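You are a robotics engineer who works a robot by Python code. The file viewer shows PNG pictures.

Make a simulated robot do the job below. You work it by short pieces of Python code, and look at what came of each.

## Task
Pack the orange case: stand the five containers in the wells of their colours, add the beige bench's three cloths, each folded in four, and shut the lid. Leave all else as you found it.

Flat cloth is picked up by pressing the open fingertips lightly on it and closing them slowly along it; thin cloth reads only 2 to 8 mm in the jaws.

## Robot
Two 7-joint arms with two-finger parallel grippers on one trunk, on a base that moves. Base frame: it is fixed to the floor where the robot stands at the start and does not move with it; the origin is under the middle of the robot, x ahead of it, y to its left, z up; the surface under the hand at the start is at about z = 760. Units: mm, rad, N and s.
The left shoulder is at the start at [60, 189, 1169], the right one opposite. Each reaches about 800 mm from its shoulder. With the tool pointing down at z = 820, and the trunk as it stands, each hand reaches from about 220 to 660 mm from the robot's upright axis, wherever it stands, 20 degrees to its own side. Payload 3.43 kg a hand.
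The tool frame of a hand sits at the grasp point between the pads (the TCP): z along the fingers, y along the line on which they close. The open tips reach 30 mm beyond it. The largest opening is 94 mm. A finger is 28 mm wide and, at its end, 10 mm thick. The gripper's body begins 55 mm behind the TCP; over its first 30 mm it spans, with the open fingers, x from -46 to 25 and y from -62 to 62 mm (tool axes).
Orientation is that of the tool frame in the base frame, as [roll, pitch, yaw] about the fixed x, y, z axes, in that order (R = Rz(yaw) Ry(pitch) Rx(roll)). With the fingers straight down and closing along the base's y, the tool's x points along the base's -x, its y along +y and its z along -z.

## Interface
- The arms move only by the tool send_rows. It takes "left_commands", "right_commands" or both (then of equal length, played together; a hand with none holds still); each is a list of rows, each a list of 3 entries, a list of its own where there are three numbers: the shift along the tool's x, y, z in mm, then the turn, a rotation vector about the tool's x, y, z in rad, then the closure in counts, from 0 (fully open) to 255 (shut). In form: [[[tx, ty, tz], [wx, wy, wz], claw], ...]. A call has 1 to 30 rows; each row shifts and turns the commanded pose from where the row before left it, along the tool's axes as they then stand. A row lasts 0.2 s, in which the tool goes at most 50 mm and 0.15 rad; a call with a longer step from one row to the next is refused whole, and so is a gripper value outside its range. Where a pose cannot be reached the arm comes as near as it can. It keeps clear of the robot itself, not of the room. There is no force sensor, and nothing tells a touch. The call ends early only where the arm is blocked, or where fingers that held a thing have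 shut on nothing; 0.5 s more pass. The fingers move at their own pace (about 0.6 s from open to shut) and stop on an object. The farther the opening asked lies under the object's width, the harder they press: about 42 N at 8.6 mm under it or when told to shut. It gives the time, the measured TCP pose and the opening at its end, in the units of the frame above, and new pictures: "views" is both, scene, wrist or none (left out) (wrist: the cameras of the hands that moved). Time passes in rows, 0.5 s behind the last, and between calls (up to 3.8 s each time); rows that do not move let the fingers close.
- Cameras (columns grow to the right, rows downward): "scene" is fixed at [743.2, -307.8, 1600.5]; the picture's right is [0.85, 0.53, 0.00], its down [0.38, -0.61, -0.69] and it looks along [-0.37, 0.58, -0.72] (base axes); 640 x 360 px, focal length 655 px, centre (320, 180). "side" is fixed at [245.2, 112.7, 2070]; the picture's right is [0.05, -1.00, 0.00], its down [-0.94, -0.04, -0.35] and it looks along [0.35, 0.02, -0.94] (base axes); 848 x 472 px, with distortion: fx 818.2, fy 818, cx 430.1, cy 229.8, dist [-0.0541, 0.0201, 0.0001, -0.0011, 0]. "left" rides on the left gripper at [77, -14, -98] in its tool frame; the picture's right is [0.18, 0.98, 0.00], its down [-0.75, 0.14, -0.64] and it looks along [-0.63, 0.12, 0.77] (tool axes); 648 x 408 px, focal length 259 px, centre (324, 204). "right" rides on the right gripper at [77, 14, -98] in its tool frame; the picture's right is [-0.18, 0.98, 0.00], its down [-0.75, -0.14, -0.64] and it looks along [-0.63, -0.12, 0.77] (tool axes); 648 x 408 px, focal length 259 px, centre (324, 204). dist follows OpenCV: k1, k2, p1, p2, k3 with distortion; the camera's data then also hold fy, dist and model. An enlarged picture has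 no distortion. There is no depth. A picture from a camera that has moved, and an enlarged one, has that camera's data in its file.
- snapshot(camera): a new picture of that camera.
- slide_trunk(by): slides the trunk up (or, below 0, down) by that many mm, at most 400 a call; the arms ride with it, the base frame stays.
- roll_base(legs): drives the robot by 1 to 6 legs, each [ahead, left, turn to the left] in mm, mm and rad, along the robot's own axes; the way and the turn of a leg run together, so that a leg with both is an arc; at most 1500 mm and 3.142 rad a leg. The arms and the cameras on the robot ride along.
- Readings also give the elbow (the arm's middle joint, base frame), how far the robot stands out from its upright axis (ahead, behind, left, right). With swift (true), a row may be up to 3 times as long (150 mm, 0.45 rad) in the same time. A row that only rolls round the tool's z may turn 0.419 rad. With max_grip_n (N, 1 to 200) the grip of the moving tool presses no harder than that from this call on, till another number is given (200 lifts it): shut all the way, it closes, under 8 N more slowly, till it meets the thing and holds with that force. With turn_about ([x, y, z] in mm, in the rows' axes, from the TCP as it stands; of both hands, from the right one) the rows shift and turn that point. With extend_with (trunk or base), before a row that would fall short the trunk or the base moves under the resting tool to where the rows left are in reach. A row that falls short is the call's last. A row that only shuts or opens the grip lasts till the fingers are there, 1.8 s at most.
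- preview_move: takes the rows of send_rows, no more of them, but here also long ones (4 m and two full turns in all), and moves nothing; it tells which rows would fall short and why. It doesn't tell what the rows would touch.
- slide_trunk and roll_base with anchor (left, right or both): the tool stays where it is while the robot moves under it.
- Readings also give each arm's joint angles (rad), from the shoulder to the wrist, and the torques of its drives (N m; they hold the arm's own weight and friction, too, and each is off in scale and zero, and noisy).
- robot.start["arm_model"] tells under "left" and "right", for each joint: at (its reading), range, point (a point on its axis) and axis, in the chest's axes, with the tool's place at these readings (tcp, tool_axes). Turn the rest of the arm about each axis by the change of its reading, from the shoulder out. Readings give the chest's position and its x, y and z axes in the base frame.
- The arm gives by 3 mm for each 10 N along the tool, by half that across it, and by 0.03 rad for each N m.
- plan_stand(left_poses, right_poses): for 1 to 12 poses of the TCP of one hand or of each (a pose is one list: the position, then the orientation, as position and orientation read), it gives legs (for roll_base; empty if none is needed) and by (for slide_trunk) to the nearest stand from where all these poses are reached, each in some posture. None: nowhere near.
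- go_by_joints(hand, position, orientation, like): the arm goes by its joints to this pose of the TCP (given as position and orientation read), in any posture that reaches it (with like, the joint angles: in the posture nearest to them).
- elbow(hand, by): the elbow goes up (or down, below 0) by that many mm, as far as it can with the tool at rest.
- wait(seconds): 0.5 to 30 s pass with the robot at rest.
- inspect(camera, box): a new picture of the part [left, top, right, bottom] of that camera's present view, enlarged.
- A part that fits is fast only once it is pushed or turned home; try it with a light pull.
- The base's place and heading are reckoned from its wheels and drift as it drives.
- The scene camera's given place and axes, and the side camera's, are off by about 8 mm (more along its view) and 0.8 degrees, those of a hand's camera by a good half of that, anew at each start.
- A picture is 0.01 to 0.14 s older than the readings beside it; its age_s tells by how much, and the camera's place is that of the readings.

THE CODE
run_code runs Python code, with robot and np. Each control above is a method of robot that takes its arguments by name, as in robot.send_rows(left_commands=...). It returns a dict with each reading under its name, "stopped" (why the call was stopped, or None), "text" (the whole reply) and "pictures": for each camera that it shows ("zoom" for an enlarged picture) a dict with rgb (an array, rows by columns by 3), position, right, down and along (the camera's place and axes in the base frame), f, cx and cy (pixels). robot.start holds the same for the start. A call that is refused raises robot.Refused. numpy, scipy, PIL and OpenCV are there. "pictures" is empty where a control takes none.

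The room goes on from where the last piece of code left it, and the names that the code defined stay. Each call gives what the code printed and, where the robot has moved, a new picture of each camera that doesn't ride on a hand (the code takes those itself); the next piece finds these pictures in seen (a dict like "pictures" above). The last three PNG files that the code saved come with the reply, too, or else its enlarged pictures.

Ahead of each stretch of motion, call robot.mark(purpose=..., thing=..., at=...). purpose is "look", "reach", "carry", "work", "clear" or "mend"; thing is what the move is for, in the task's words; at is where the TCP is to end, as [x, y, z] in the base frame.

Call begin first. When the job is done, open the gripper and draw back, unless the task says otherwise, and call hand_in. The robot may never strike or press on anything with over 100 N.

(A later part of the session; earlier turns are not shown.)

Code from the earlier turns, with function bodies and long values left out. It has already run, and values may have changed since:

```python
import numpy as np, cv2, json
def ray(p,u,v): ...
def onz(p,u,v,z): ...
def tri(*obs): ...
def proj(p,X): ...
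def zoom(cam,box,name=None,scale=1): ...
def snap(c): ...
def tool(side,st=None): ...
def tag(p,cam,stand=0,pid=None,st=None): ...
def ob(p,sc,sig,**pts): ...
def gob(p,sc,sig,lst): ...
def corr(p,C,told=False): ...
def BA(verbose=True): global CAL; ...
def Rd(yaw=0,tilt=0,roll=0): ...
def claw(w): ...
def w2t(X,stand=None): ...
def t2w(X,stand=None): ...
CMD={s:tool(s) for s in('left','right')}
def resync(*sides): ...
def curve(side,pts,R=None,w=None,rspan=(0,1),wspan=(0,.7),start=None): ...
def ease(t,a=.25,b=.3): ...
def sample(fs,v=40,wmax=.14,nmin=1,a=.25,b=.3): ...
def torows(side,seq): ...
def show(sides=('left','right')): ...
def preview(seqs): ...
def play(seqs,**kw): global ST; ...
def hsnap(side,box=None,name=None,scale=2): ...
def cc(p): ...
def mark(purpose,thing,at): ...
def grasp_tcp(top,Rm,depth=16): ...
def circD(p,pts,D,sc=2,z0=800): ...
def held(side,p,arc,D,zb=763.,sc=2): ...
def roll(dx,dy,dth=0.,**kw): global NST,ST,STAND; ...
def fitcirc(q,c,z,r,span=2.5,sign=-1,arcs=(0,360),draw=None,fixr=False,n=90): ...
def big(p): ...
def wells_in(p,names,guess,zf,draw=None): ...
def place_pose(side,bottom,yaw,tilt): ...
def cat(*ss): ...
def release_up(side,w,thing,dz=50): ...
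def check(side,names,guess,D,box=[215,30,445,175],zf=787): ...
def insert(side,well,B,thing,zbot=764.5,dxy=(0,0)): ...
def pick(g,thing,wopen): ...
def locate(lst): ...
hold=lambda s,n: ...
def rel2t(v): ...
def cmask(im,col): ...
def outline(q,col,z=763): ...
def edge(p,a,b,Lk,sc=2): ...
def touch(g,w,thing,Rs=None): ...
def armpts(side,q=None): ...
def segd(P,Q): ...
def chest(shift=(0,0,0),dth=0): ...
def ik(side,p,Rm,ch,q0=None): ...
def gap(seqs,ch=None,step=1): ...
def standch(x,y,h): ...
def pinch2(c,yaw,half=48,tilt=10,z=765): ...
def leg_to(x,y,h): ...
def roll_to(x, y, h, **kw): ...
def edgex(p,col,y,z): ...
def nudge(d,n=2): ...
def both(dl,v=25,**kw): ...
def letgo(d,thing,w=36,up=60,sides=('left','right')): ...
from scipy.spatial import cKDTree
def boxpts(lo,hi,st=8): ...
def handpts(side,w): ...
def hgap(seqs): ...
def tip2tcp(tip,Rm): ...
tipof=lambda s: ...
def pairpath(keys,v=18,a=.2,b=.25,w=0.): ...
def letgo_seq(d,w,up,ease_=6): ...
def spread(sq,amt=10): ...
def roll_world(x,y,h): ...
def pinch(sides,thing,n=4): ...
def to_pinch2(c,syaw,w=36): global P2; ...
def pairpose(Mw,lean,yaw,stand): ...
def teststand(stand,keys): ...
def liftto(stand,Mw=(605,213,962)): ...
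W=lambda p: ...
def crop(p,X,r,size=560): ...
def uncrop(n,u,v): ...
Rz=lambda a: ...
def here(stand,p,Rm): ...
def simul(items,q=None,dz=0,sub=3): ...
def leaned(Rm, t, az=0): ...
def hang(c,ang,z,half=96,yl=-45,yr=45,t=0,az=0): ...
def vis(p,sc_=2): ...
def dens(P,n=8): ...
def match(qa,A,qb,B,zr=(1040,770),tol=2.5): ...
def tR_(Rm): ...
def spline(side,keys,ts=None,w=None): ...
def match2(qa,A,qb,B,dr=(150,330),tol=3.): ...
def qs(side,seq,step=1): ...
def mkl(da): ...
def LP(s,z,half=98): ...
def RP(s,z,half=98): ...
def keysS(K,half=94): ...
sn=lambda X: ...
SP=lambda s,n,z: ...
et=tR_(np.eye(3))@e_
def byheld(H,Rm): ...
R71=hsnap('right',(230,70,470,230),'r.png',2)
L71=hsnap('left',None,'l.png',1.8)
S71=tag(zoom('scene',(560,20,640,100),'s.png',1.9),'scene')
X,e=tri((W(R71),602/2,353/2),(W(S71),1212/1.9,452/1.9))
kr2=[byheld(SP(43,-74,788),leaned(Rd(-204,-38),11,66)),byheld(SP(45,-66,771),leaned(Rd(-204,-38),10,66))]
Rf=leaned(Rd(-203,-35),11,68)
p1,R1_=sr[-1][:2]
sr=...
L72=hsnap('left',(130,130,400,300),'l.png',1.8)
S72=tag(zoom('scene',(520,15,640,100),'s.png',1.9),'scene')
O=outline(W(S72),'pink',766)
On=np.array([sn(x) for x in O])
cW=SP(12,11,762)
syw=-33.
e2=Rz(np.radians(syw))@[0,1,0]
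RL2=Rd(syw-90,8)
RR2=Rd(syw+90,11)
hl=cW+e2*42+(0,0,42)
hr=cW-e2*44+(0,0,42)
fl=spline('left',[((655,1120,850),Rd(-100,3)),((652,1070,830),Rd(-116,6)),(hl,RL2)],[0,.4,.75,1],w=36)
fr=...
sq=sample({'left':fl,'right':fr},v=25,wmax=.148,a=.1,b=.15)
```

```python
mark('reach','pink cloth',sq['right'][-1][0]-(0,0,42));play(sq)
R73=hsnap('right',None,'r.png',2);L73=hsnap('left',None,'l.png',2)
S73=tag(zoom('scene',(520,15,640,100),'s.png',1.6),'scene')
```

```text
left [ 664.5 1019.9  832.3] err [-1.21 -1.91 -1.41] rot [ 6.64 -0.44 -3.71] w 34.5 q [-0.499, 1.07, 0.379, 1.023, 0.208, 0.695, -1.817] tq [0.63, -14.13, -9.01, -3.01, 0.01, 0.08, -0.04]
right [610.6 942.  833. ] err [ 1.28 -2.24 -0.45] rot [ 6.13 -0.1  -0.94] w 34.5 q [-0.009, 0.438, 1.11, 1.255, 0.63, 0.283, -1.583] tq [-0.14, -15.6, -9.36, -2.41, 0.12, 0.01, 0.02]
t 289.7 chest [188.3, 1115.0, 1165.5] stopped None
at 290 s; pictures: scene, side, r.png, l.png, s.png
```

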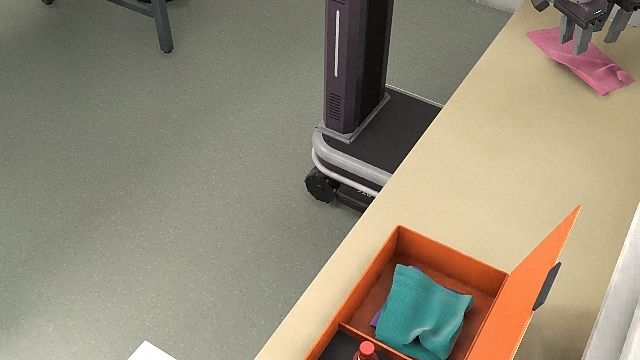

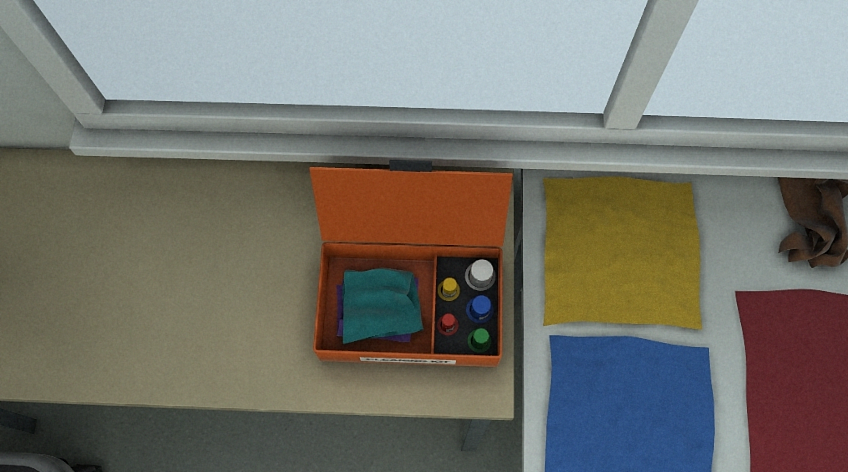

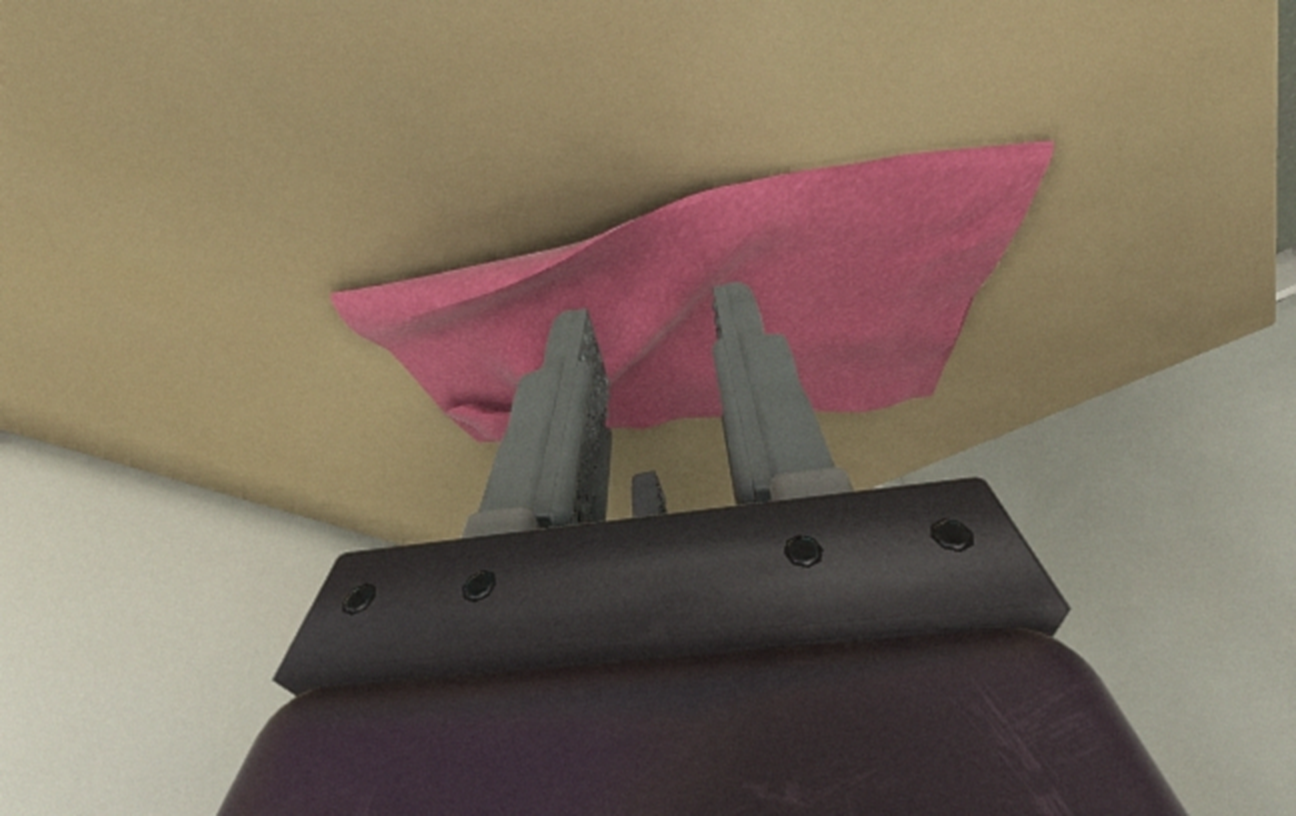

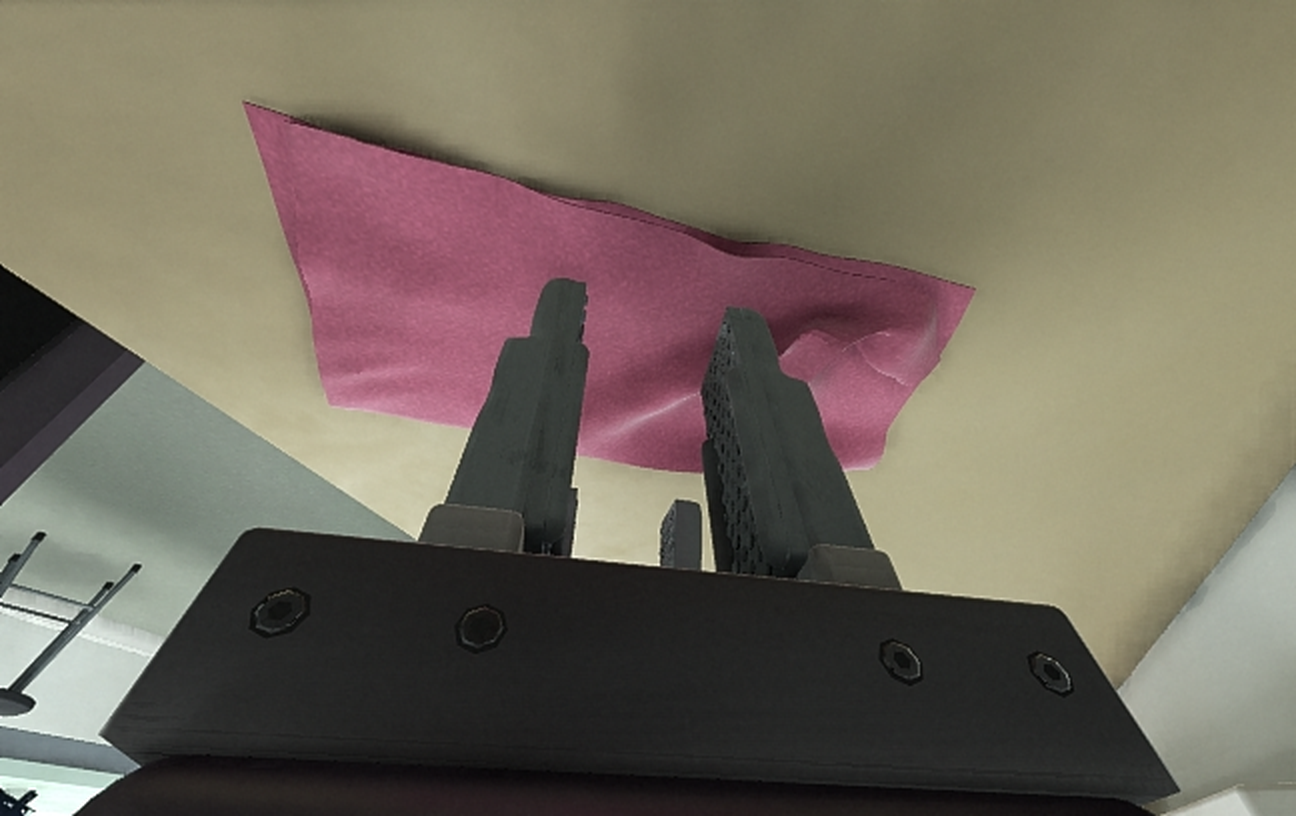

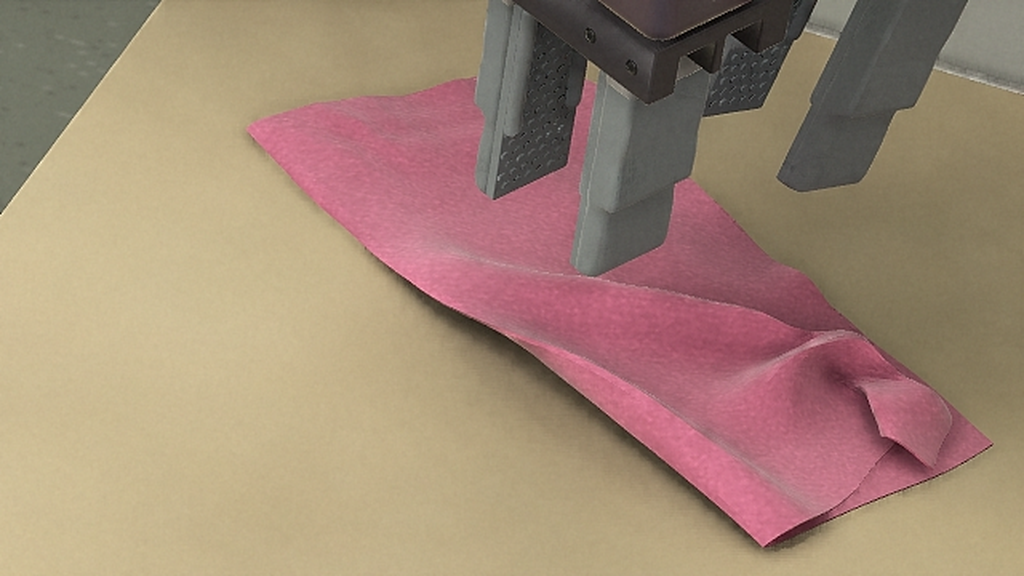

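```python
ut=tR_(np.eye(3))@e2;vt=np.array([-ut[1],ut[0],0]);ct=w2t(cW)
uv_=lambda X:np.round([(X-ct)@ut,(X-ct)@vt,X[2]],1)
ql,qr=cc(L73),cc(R73)
for nm,a,b in[('k3',(244,101),(934,395)),('crease near',(329,404),(1053,141)),('crease far',(878,466),(332,293)),('k4',(975,289),(480,441))]:
    X,e=tri((ql,a[0]/2,a[1]/2),(qr,b[0]/2,b[1]/2));print(nm,uv_(X),e)
print('open edge (top layer)',[uv_(onz(ql,u/2,v/2,765))[:2].tolist() for u,v in[(290,123),(400,152),(510,181),(560,197),(620,215),(690,234),(735,255),(790,258)]])
print('crease, right cam, z 768',[uv_(onz(qr,u/2,v/2,768))[:2].tolist() for u,v in[(900,155),(790,173),(715,187),(660,209),(600,235),(550,249),(450,269)]])
print('crease, right cam, z 780',[uv_(onz(qr,u/2,v/2,780))[:2].tolist() for u,v in[(715,187),(660,209),(600,235),(550,266),(480,290)]])
def match3(qa,A,qb,B,zr=(795,756)):
    T=cKDTree(dens(B,20))
    for u,v in A:
        o,d=ray(qa,u,v);ts=np.linspace((zr[0]-o[2])/d[2],(zr[1]-o[2])/d[2],157);P=o+ts[:,None]*d
        dd=T.query(proj(qb,P))[0];i=dd.argmin();print(uv_(P[i]),round(dd[i],1))
match3(qr,np.array([(900,155),(790,173),(715,187),(660,209),(600,235),(550,266),(480,290)])/2,ql,np.array([(329,404),(400,413),(470,427),(580,457),(640,467),(700,471),(845,470),(878,466)])/2)
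print('tips',uv_(tipof('left')),uv_(tipof('right')))
```

```text
k3 [ 63.2 117.8 757.7] [1.0, 1.0]
crease near [-58.7 125.3 758.5] [0.4, 0.4]
crease far [ -51.1 -125.3  758. ] [2.2, 2.2]
k4 [  47.9 -109.4  758.8] [0.0, 0.0]
open edge (top layer) [[63.2, 101.7], [61.0, 74.4], [58.6, 45.0], [56.6, 30.9], [54.5, 13.1], [52.5, -8.5], [48.3, -24.0], [50.5, -41.1]]
crease, right cam, z 768 [[-69.1, 74.8], [-70.1, 43.3], [-70.3, 21.0], [-66.6, 3.6], [-61.5, -16.9], [-59.9, -34.3], [-59.3, -69.7]]
crease, right cam, z 780 [[-77.0, 20.2], [-73.6, 4.1], [-68.9, -14.7], [-61.6, -32.7], [-57.4, -57.7]]
[-62.8  79.7 756.8] 0.8
[-65.5  45.1 759.8] 1.0
[-67.2  21.4 762.5] 1.4
[-65.4   3.5 766. ] 0.1
[-62.2 -16.7 769. ] 0.4
[-56.2 -35.2 772. ] 0.1
[-51.5 -61.9 771.5] 0.0
tips [ 42.  -0. 804.] [-44.  -0. 804.]
at 290 s; pictures: none, as the robot has not moved
```

```python
RLt,RRt=CMD['left'][1],CMD['right'][1]
gl=tip2tcp(ct+ut*32+vt*2.5+(1.2,1.9,0),RLt);gl[2]=790.5
gr=tip2tcp(ct-ut*42+vt*0+(-1.2,2.2,0),RRt);gr[2]=790.8
hgap({'left':[(gl,RLt,37)],'right':[(gr,RRt,37)]});gap({'left':[(gl,RLt,37)],'right':[(gr,RRt,37)]})
touch({'left':gl,'right':gr},38,'pink cloth')
R74=hsnap('right',None,'r.png',1.8);L74=hsnap('left',None,'l.png',1.8)
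S74=tag(zoom('scene',(520,15,640,100),'s.png',1.6),'scene')
```

```text
hand gap 13
case gap 546
arm gap 129 q [-0.51, 1.19, 0.38, 0.95, 0.23, 0.65, -1.83] [-0.03, 0.56, 1.17, 1.11, 0.7, 0.24, -1.64]
left [ 657.9 1015.2  792.6] err [-1.1  -1.89  2.1 ] rot [ 6.28 -2.63 -3.44] w 37.2 q [-0.513, 1.183, 0.374, 0.948, 0.218, 0.656, -1.813] tq [0.85, -11.64, -7.3, -2.37, -0.11, -0.07, -0.06]
right [610.7 946.5 793.3] err [ 1.41 -1.55  2.5 ] rot [ 4.29 -2.63 -1.55] w 37.5 q [-0.023, 0.555, 1.169, 1.11, 0.7, 0.251, -1.644] tq [0.67, -13.19, -6.39, -1.4, 0.09, -0.11, -0.02]
t 291.1 chest [186.7, 1115.3, 1165.9] stopped None
at 291 s; pictures: scene, side, r.png, l.png, s.png
```

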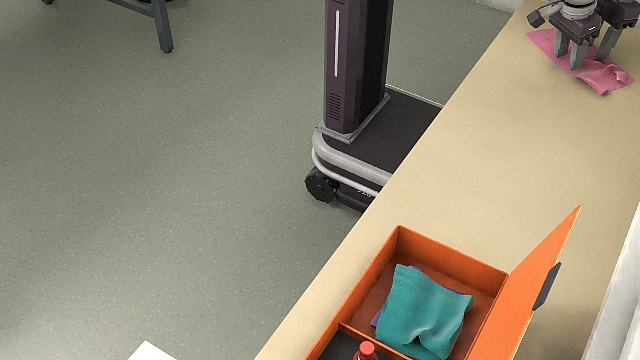

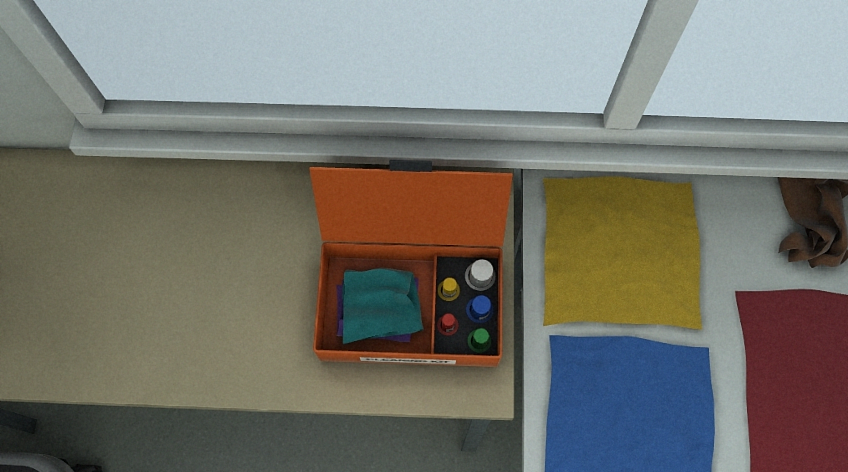

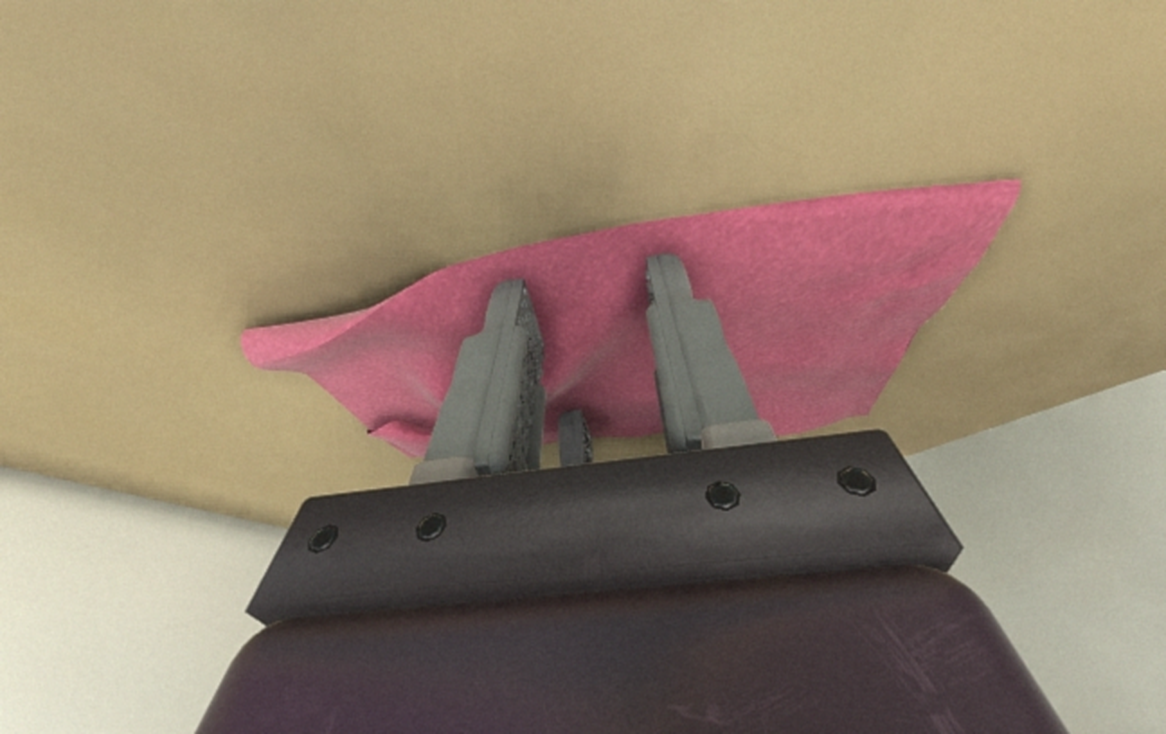

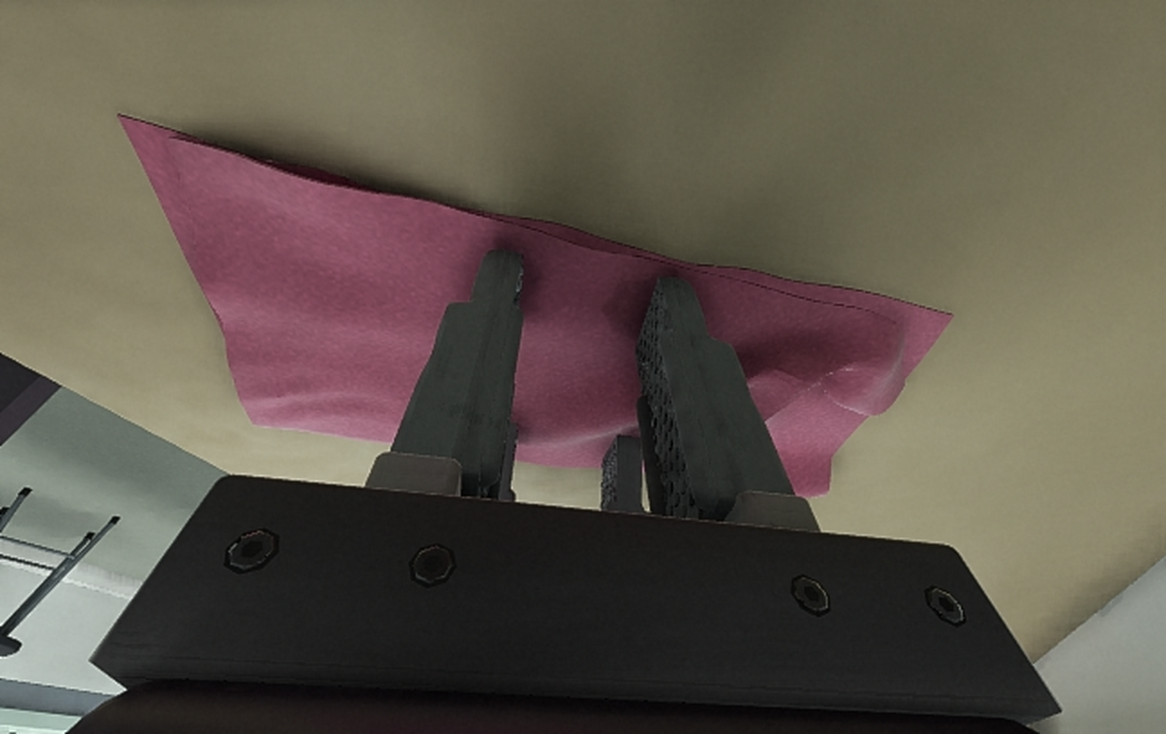

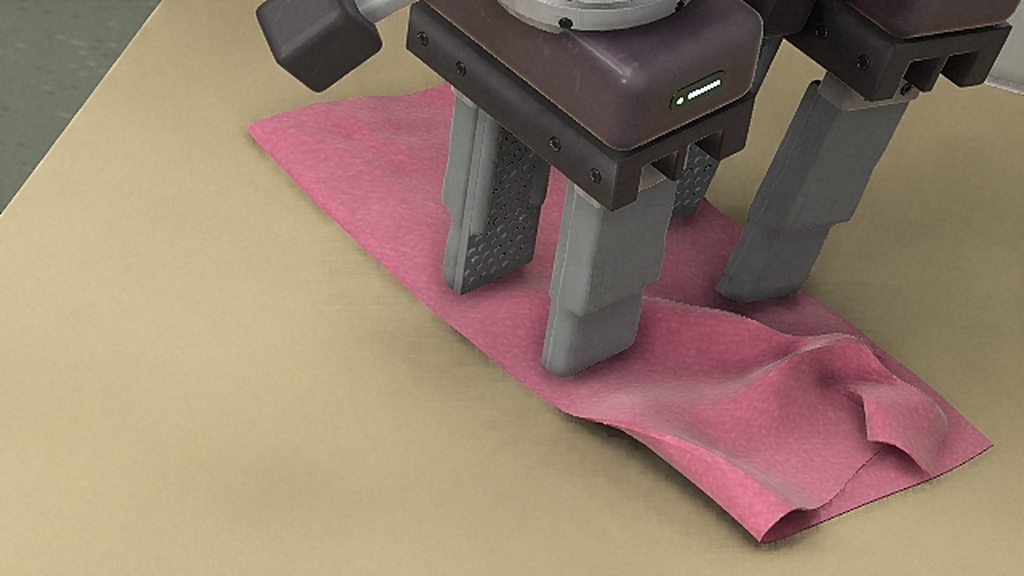

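```python
pinch(['left','right'],'pink cloth')
R75=hsnap('right',None,'r.png',1.8);L75=hsnap('left',None,'l.png',1.8)
S75=tag(zoom('scene',(520,15,640,100),'s.png',1.6),'scene')
```

```text
left [ 658.3 1015.   792.7] err [-0.7  -2.09  2.2 ] rot [ 0.83 -5.01 -2.73] w 2.1 q [-0.511, 1.178, 0.379, 0.953, 0.227, 0.649, -1.824] tq [0.72, -11.19, -6.16, -1.51, -0.11, 0.19, -0.07]
right [611.5 946.1 793.2] err [ 2.21 -1.95  2.4 ] rot [ 0.82 -7.39 -2.71] w 2.7 q [-0.023, 0.552, 1.173, 1.11, 0.703, 0.246, -1.646] tq [0.31, -13.17, -6.04, -1.25, 0.0, -0.14, -0.04]
t 292.9 chest [187.1, 1115.4, 1165.6] stopped None
at 293 s; pictures: scene, side, r.png, l.png, s.png
```

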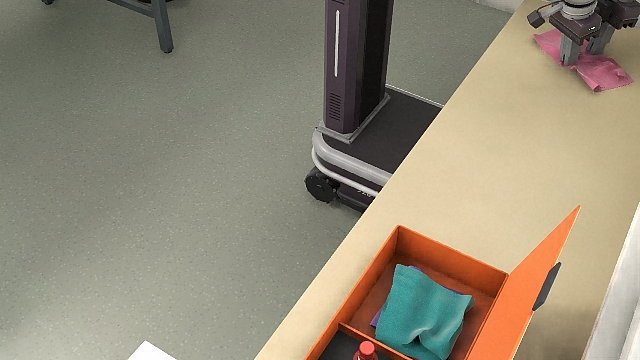

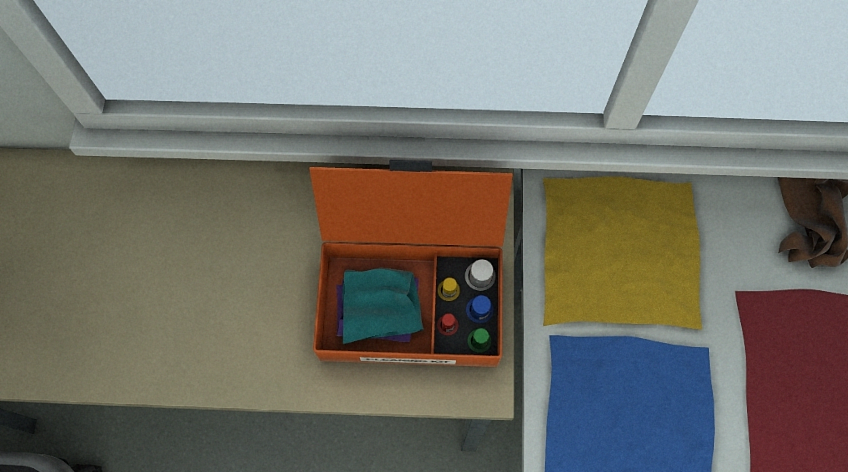

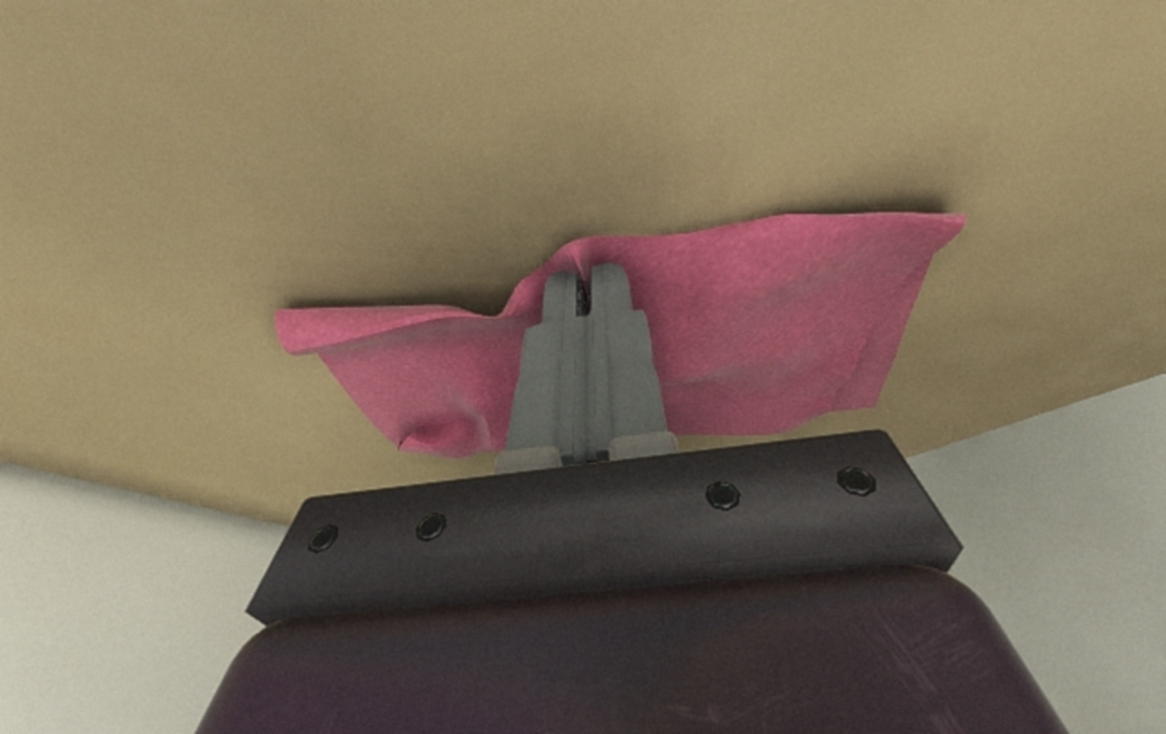

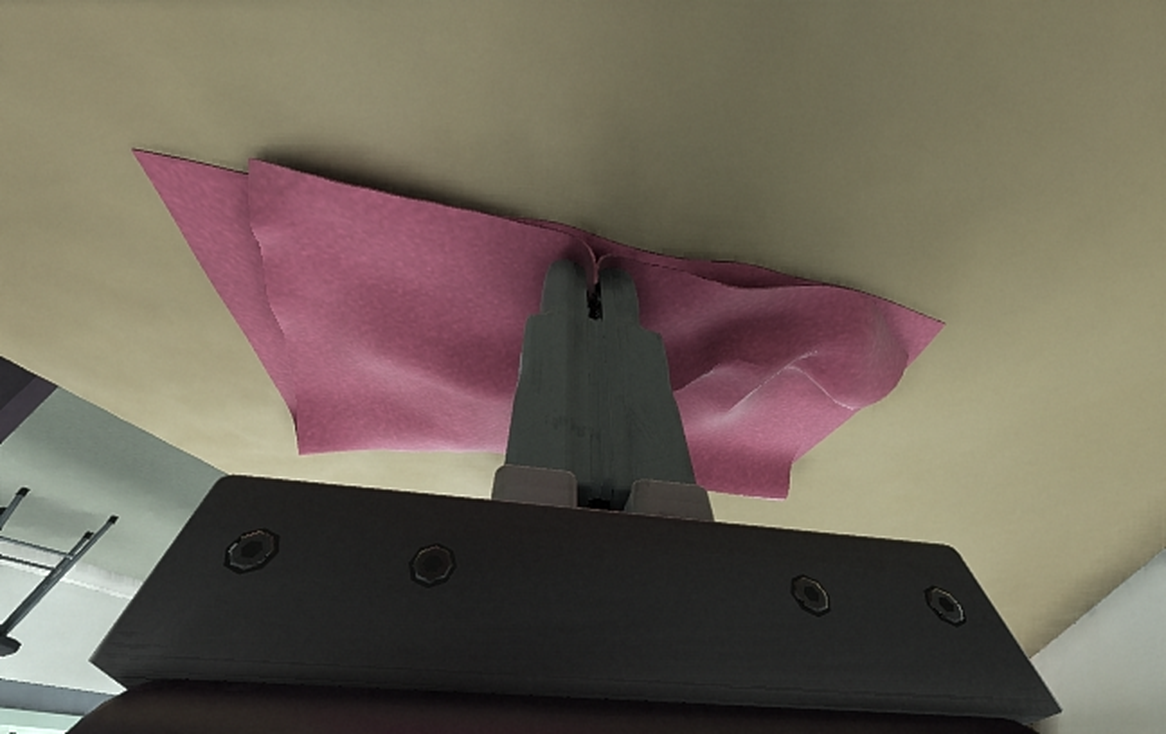

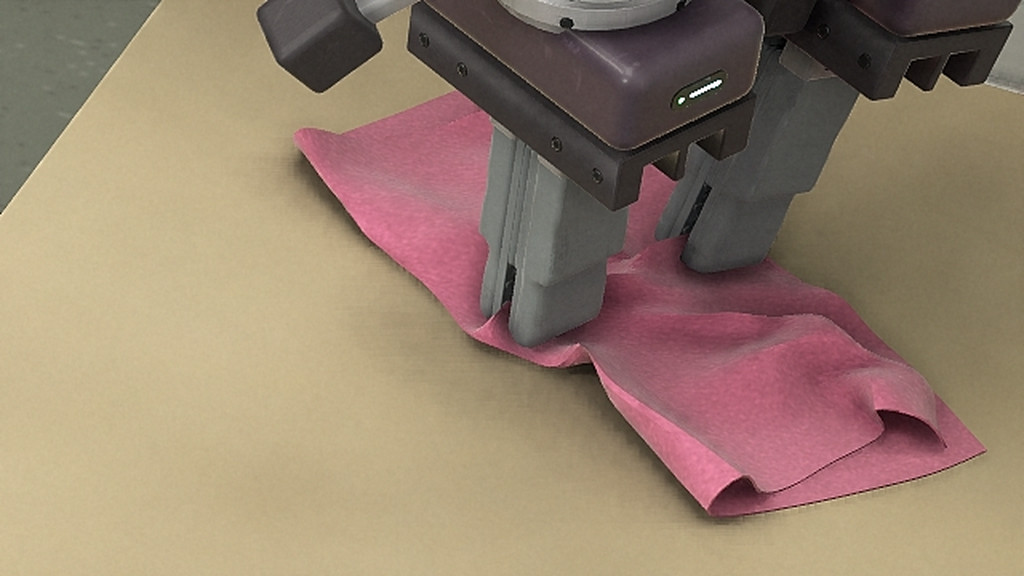

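```python
L76=hsnap('left',(260,100,400,180),'l.png',1.9);R76=hsnap('right',(250,110,390,200),'r.png',1.9)
ql=cc(L75)
print('lower edge',[uv_(onz(ql,u/1.8,v/1.8,760))[:2].tolist() for u,v in[(133,149),(245,173),(530,218),(570,226),(620,242),(680,258),(740,263),(945,322)]])
ql=cc(L74)
print('before: lower',[uv_(onz(ql,u/1.8,v/1.8,760))[:2].tolist() for u,v in[(118,114),(490,213),(540,221),(620,243),(690,264),(740,268),(953,314)]])
print('before: top',[uv_(onz(ql,u/1.8,v/1.8,762))[:2].tolist() for u,v in[(168,137),(490,217),(540,231),(600,250),(680,267),(740,281),(898,325)]])
p,Rm=tool('left');print('left tip',uv_(p+30*Rm[:,2]),'outer corner',uv_(p+30*Rm[:,2]+14*Rm[:,0]))
print('seen corners',uv_(onz(ql,505/1.8,250/1.8,762)),uv_(onz(ql,672/1.8,277/1.8,762)))
```

```text
lower edge [[57.2, 114.9], [55.9, 90.9], [56.9, 21.8], [56.5, 11.2], [54.3, -2.8], [52.5, -20.3], [54.1, -37.2], [45.6, -108.6]]
before: lower [[64.6, 115.3], [56.1, 32.7], [56.3, 19.7], [53.9, -2.2], [51.1, -23.0], [52.5, -37.2], [49.2, -107.3]]
before: top [[62.4, 104.9], [56.2, 32.4], [54.6, 19.4], [52.0, 2.9], [50.9, -19.9], [49.6, -38.0], [43.4, -92.1]]
left tip [ 32.2   1.9 763. ] outer corner [ 46.1   1.8 761.1]
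seen corners [ 47.1  28.  762. ] [ 47.3 -18.8 762. ]
at 293 s; pictures: l.png, r.png
```

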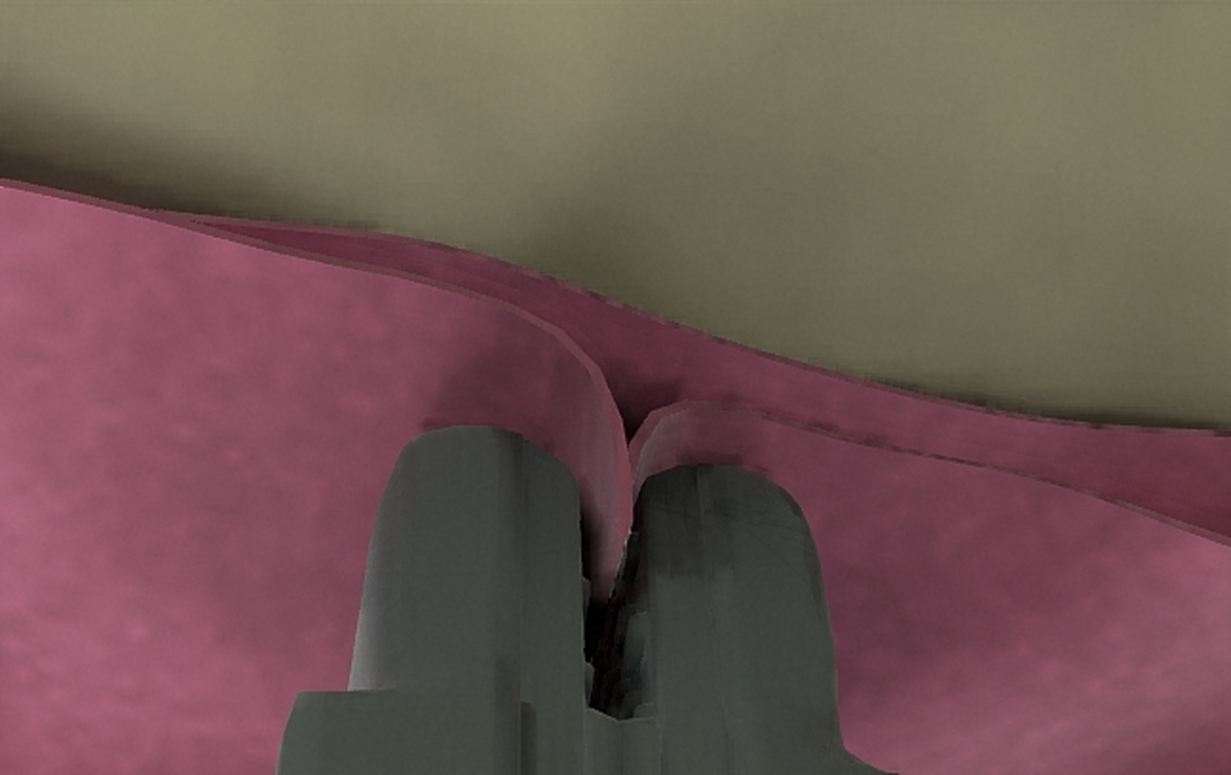

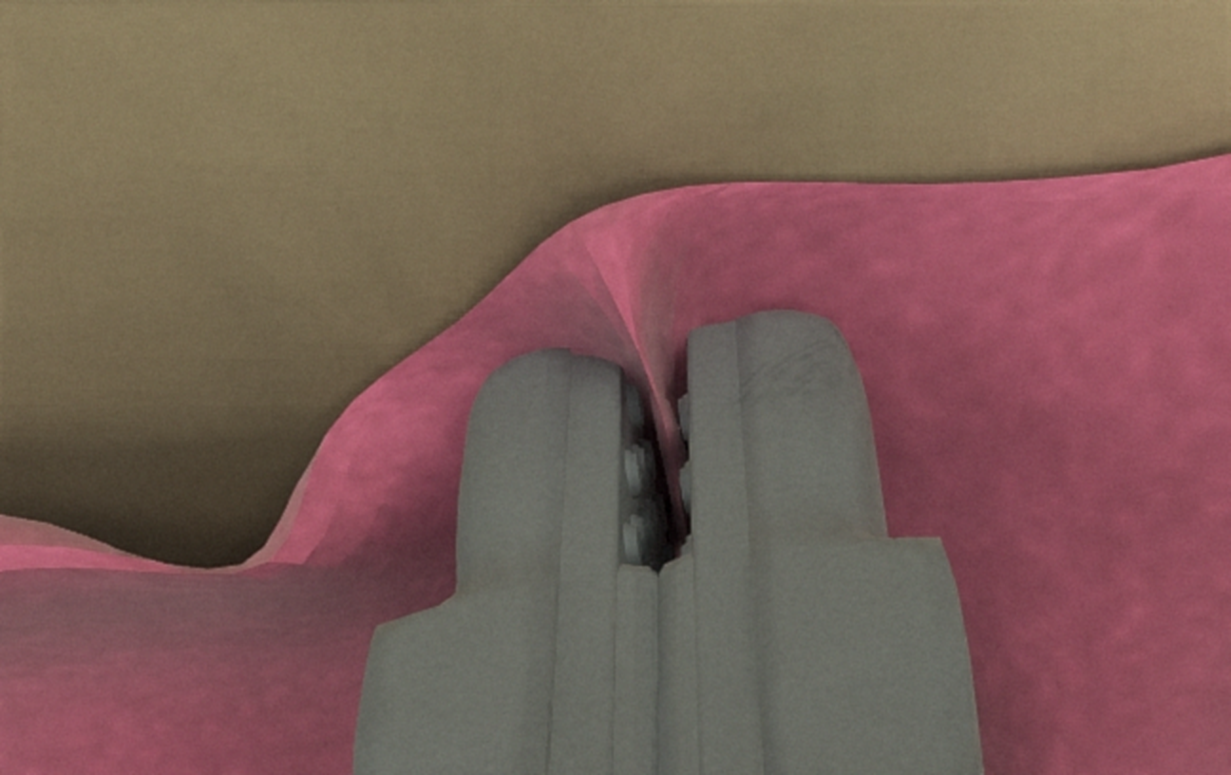

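```python
mark('mend','pink cloth',gl-ut*9)
prof=[(0,2.5,0),(2,4.5,0),(6,4.5,0),(9,3.5,0),(9,1.5,0),(9,1.2,0),(9,1.2,10),(9,1.2,20),(9,1.2,30),(9,1.2,39)]
play({'left':[(gl-ut*a+(0,0,h),RLt,w) for a,h,w in prof],'right':[(gr-ut*a+(0,0,h),RRt,w) for a,h,w in prof]})
R77=hsnap('right',None,'r.png',1.8);L77=hsnap('left',None,'l.png',2)
S77=tag(zoom('scene',(520,15,640,100),'s.png',1.6),'scene')
```

```text
left [ 652.9 1007.6  792.3] err [-0.81 -2.21  0.6 ] rot [ 0.83 -5.01 -3.73] w 38.7 q [-0.531, 1.175, 0.38, 0.956, 0.227, 0.644, -1.806] tq [0.29, -11.95, -7.47, -2.21, -0.02, 0.18, 0.0]
right [605.4 938.8 793.4] err [ 1.4  -1.97  1.4 ] rot [-0.91 -1.27 -3.93] w 39.3 q [-0.002, 0.532, 1.194, 1.117, 0.702, 0.246, -1.665] tq [0.51, -13.34, -6.38, -1.23, -0.03, 0.0, -0.05]
t 295.7 chest [187.4, 1115.2, 1165.3] stopped None
at 296 s; pictures: scene, side, r.png, l.png, s.png
```

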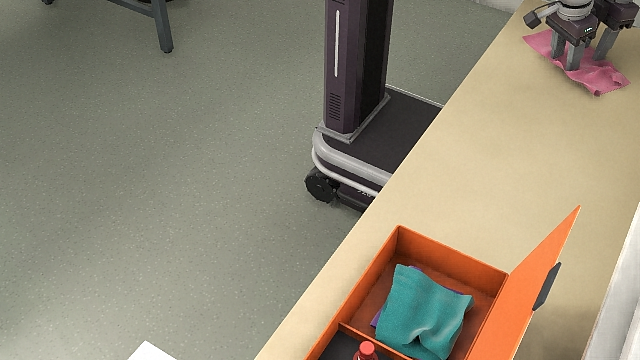

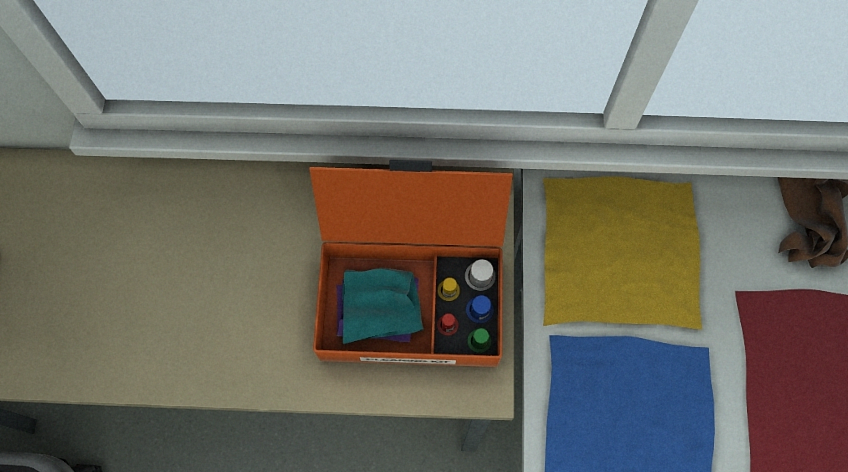

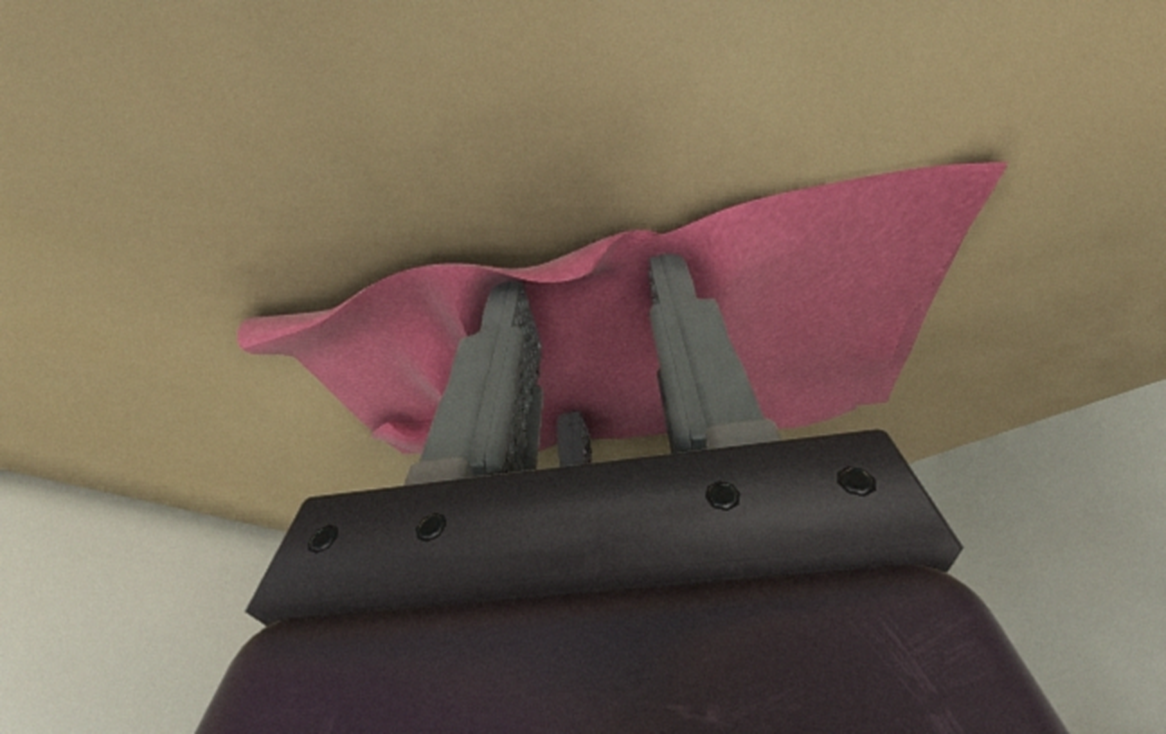

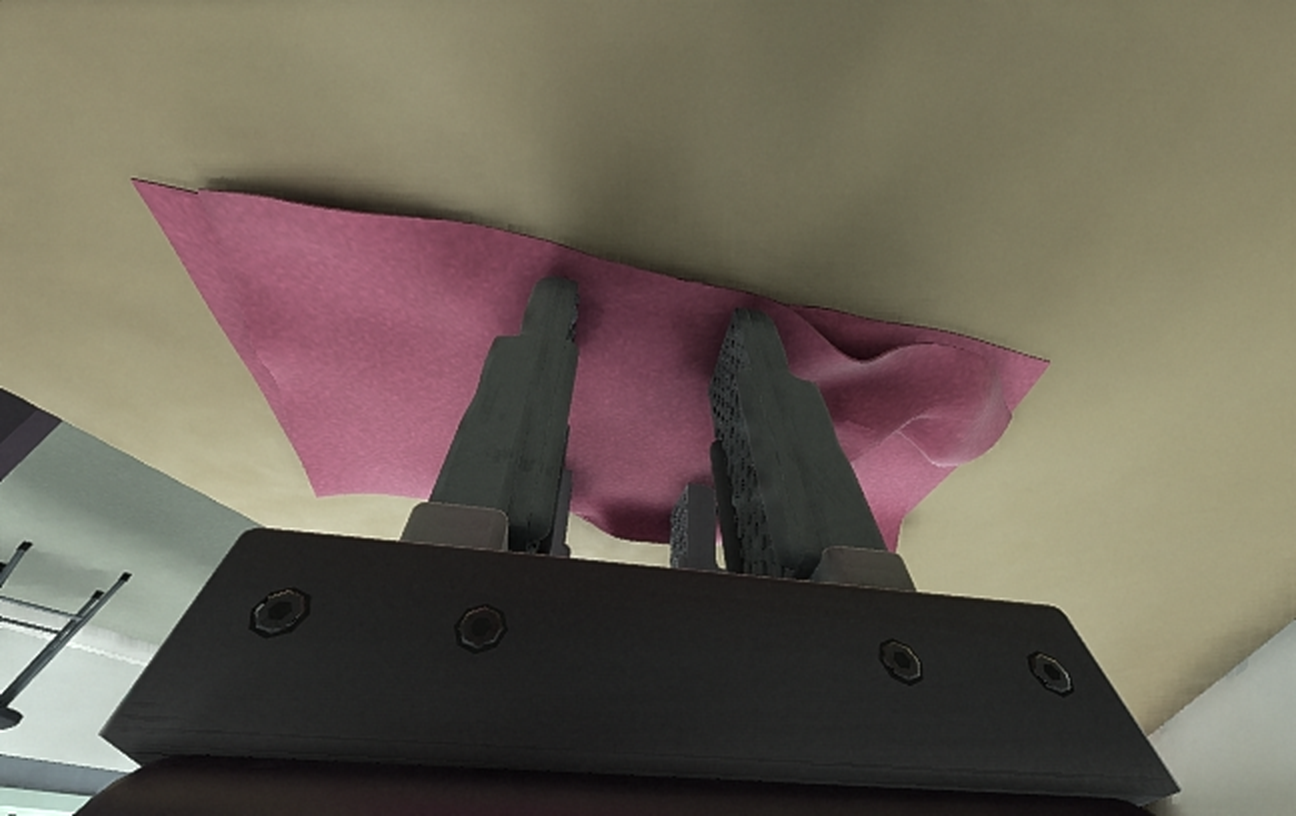

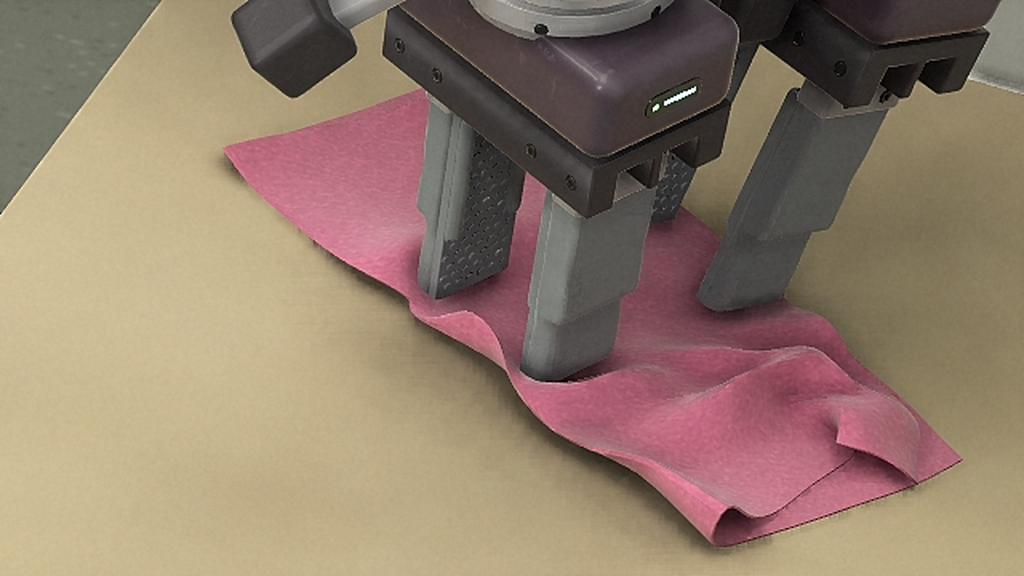

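```python
RR3=tR_(Rd(syw+90,2))
tl=tipof('left')+ut*27+(0,0,45);tr=tipof('right')+ut*0+(0,0,24)
sq=sample({'left':curve('left',[CMD['left'][0]+(0,0,18),tip2tcp(tl,RLt)],RLt,50,wspan=(.3,1)),'right':curve('right',[CMD['right'][0]+(0,0,12),tip2tcp(tr,RR3)],RR3,38,rspan=(.5,1))},v=14)
hgap(sq);gap(sq);preview(sq)
```

```text
hand gap 13 19 24 26 26
case gap 539 540 546 555 559
arm gap 129 134 136 133 131 q [-0.47, 1.06, 0.38, 1.03, 0.22, 0.7, -1.85] [-0.09, 0.61, 0.91, 1.32, 0.09, 0.29, -0.99]
5 rows: every row is in reach
at 296 s; pictures: scene, side
```

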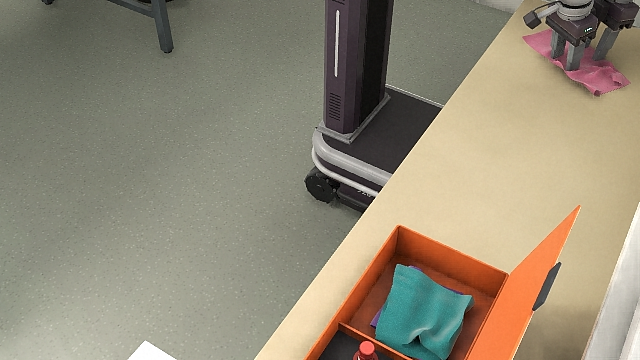

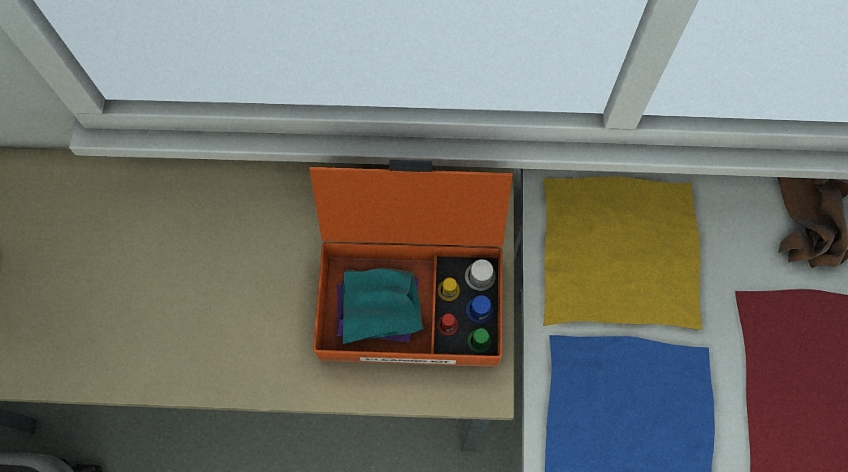

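```python
mark('mend','pink cloth',sq['right'][-1][0]);play(sq)
R78=hsnap('right',None,'r.png',2);L78=hsnap('left',None,'l.png',2)
S78=tag(zoom('scene',(520,15,640,100),'s.png',1.6),'scene')
```

```text
left [ 669.  1029.5  835.6] err [-0.59 -2.15 -1.1 ] rot [ 2.   -3.41 -4.  ] w 48.6 q [-0.476, 1.051, 0.389, 1.031, 0.213, 0.689, -1.843] tq [0.43, -13.86, -9.07, -2.96, 0.0, 0.1, 0.01]
right [608.1 942.7 815.4] err [ 1.35 -1.86 -1.13] rot [ 5.05 -1.71 -1.57] w 39.3 q [-0.084, 0.67, 0.789, 1.415, 0.127, 0.244, -1.03] tq [0.07, -18.29, -8.52, -2.07, 0.09, -0.01, -0.05]
t 297.2 chest [188.5, 1115.0, 1165.3] stopped None
at 297 s; pictures: scene, side, r.png, l.png, s.png
```

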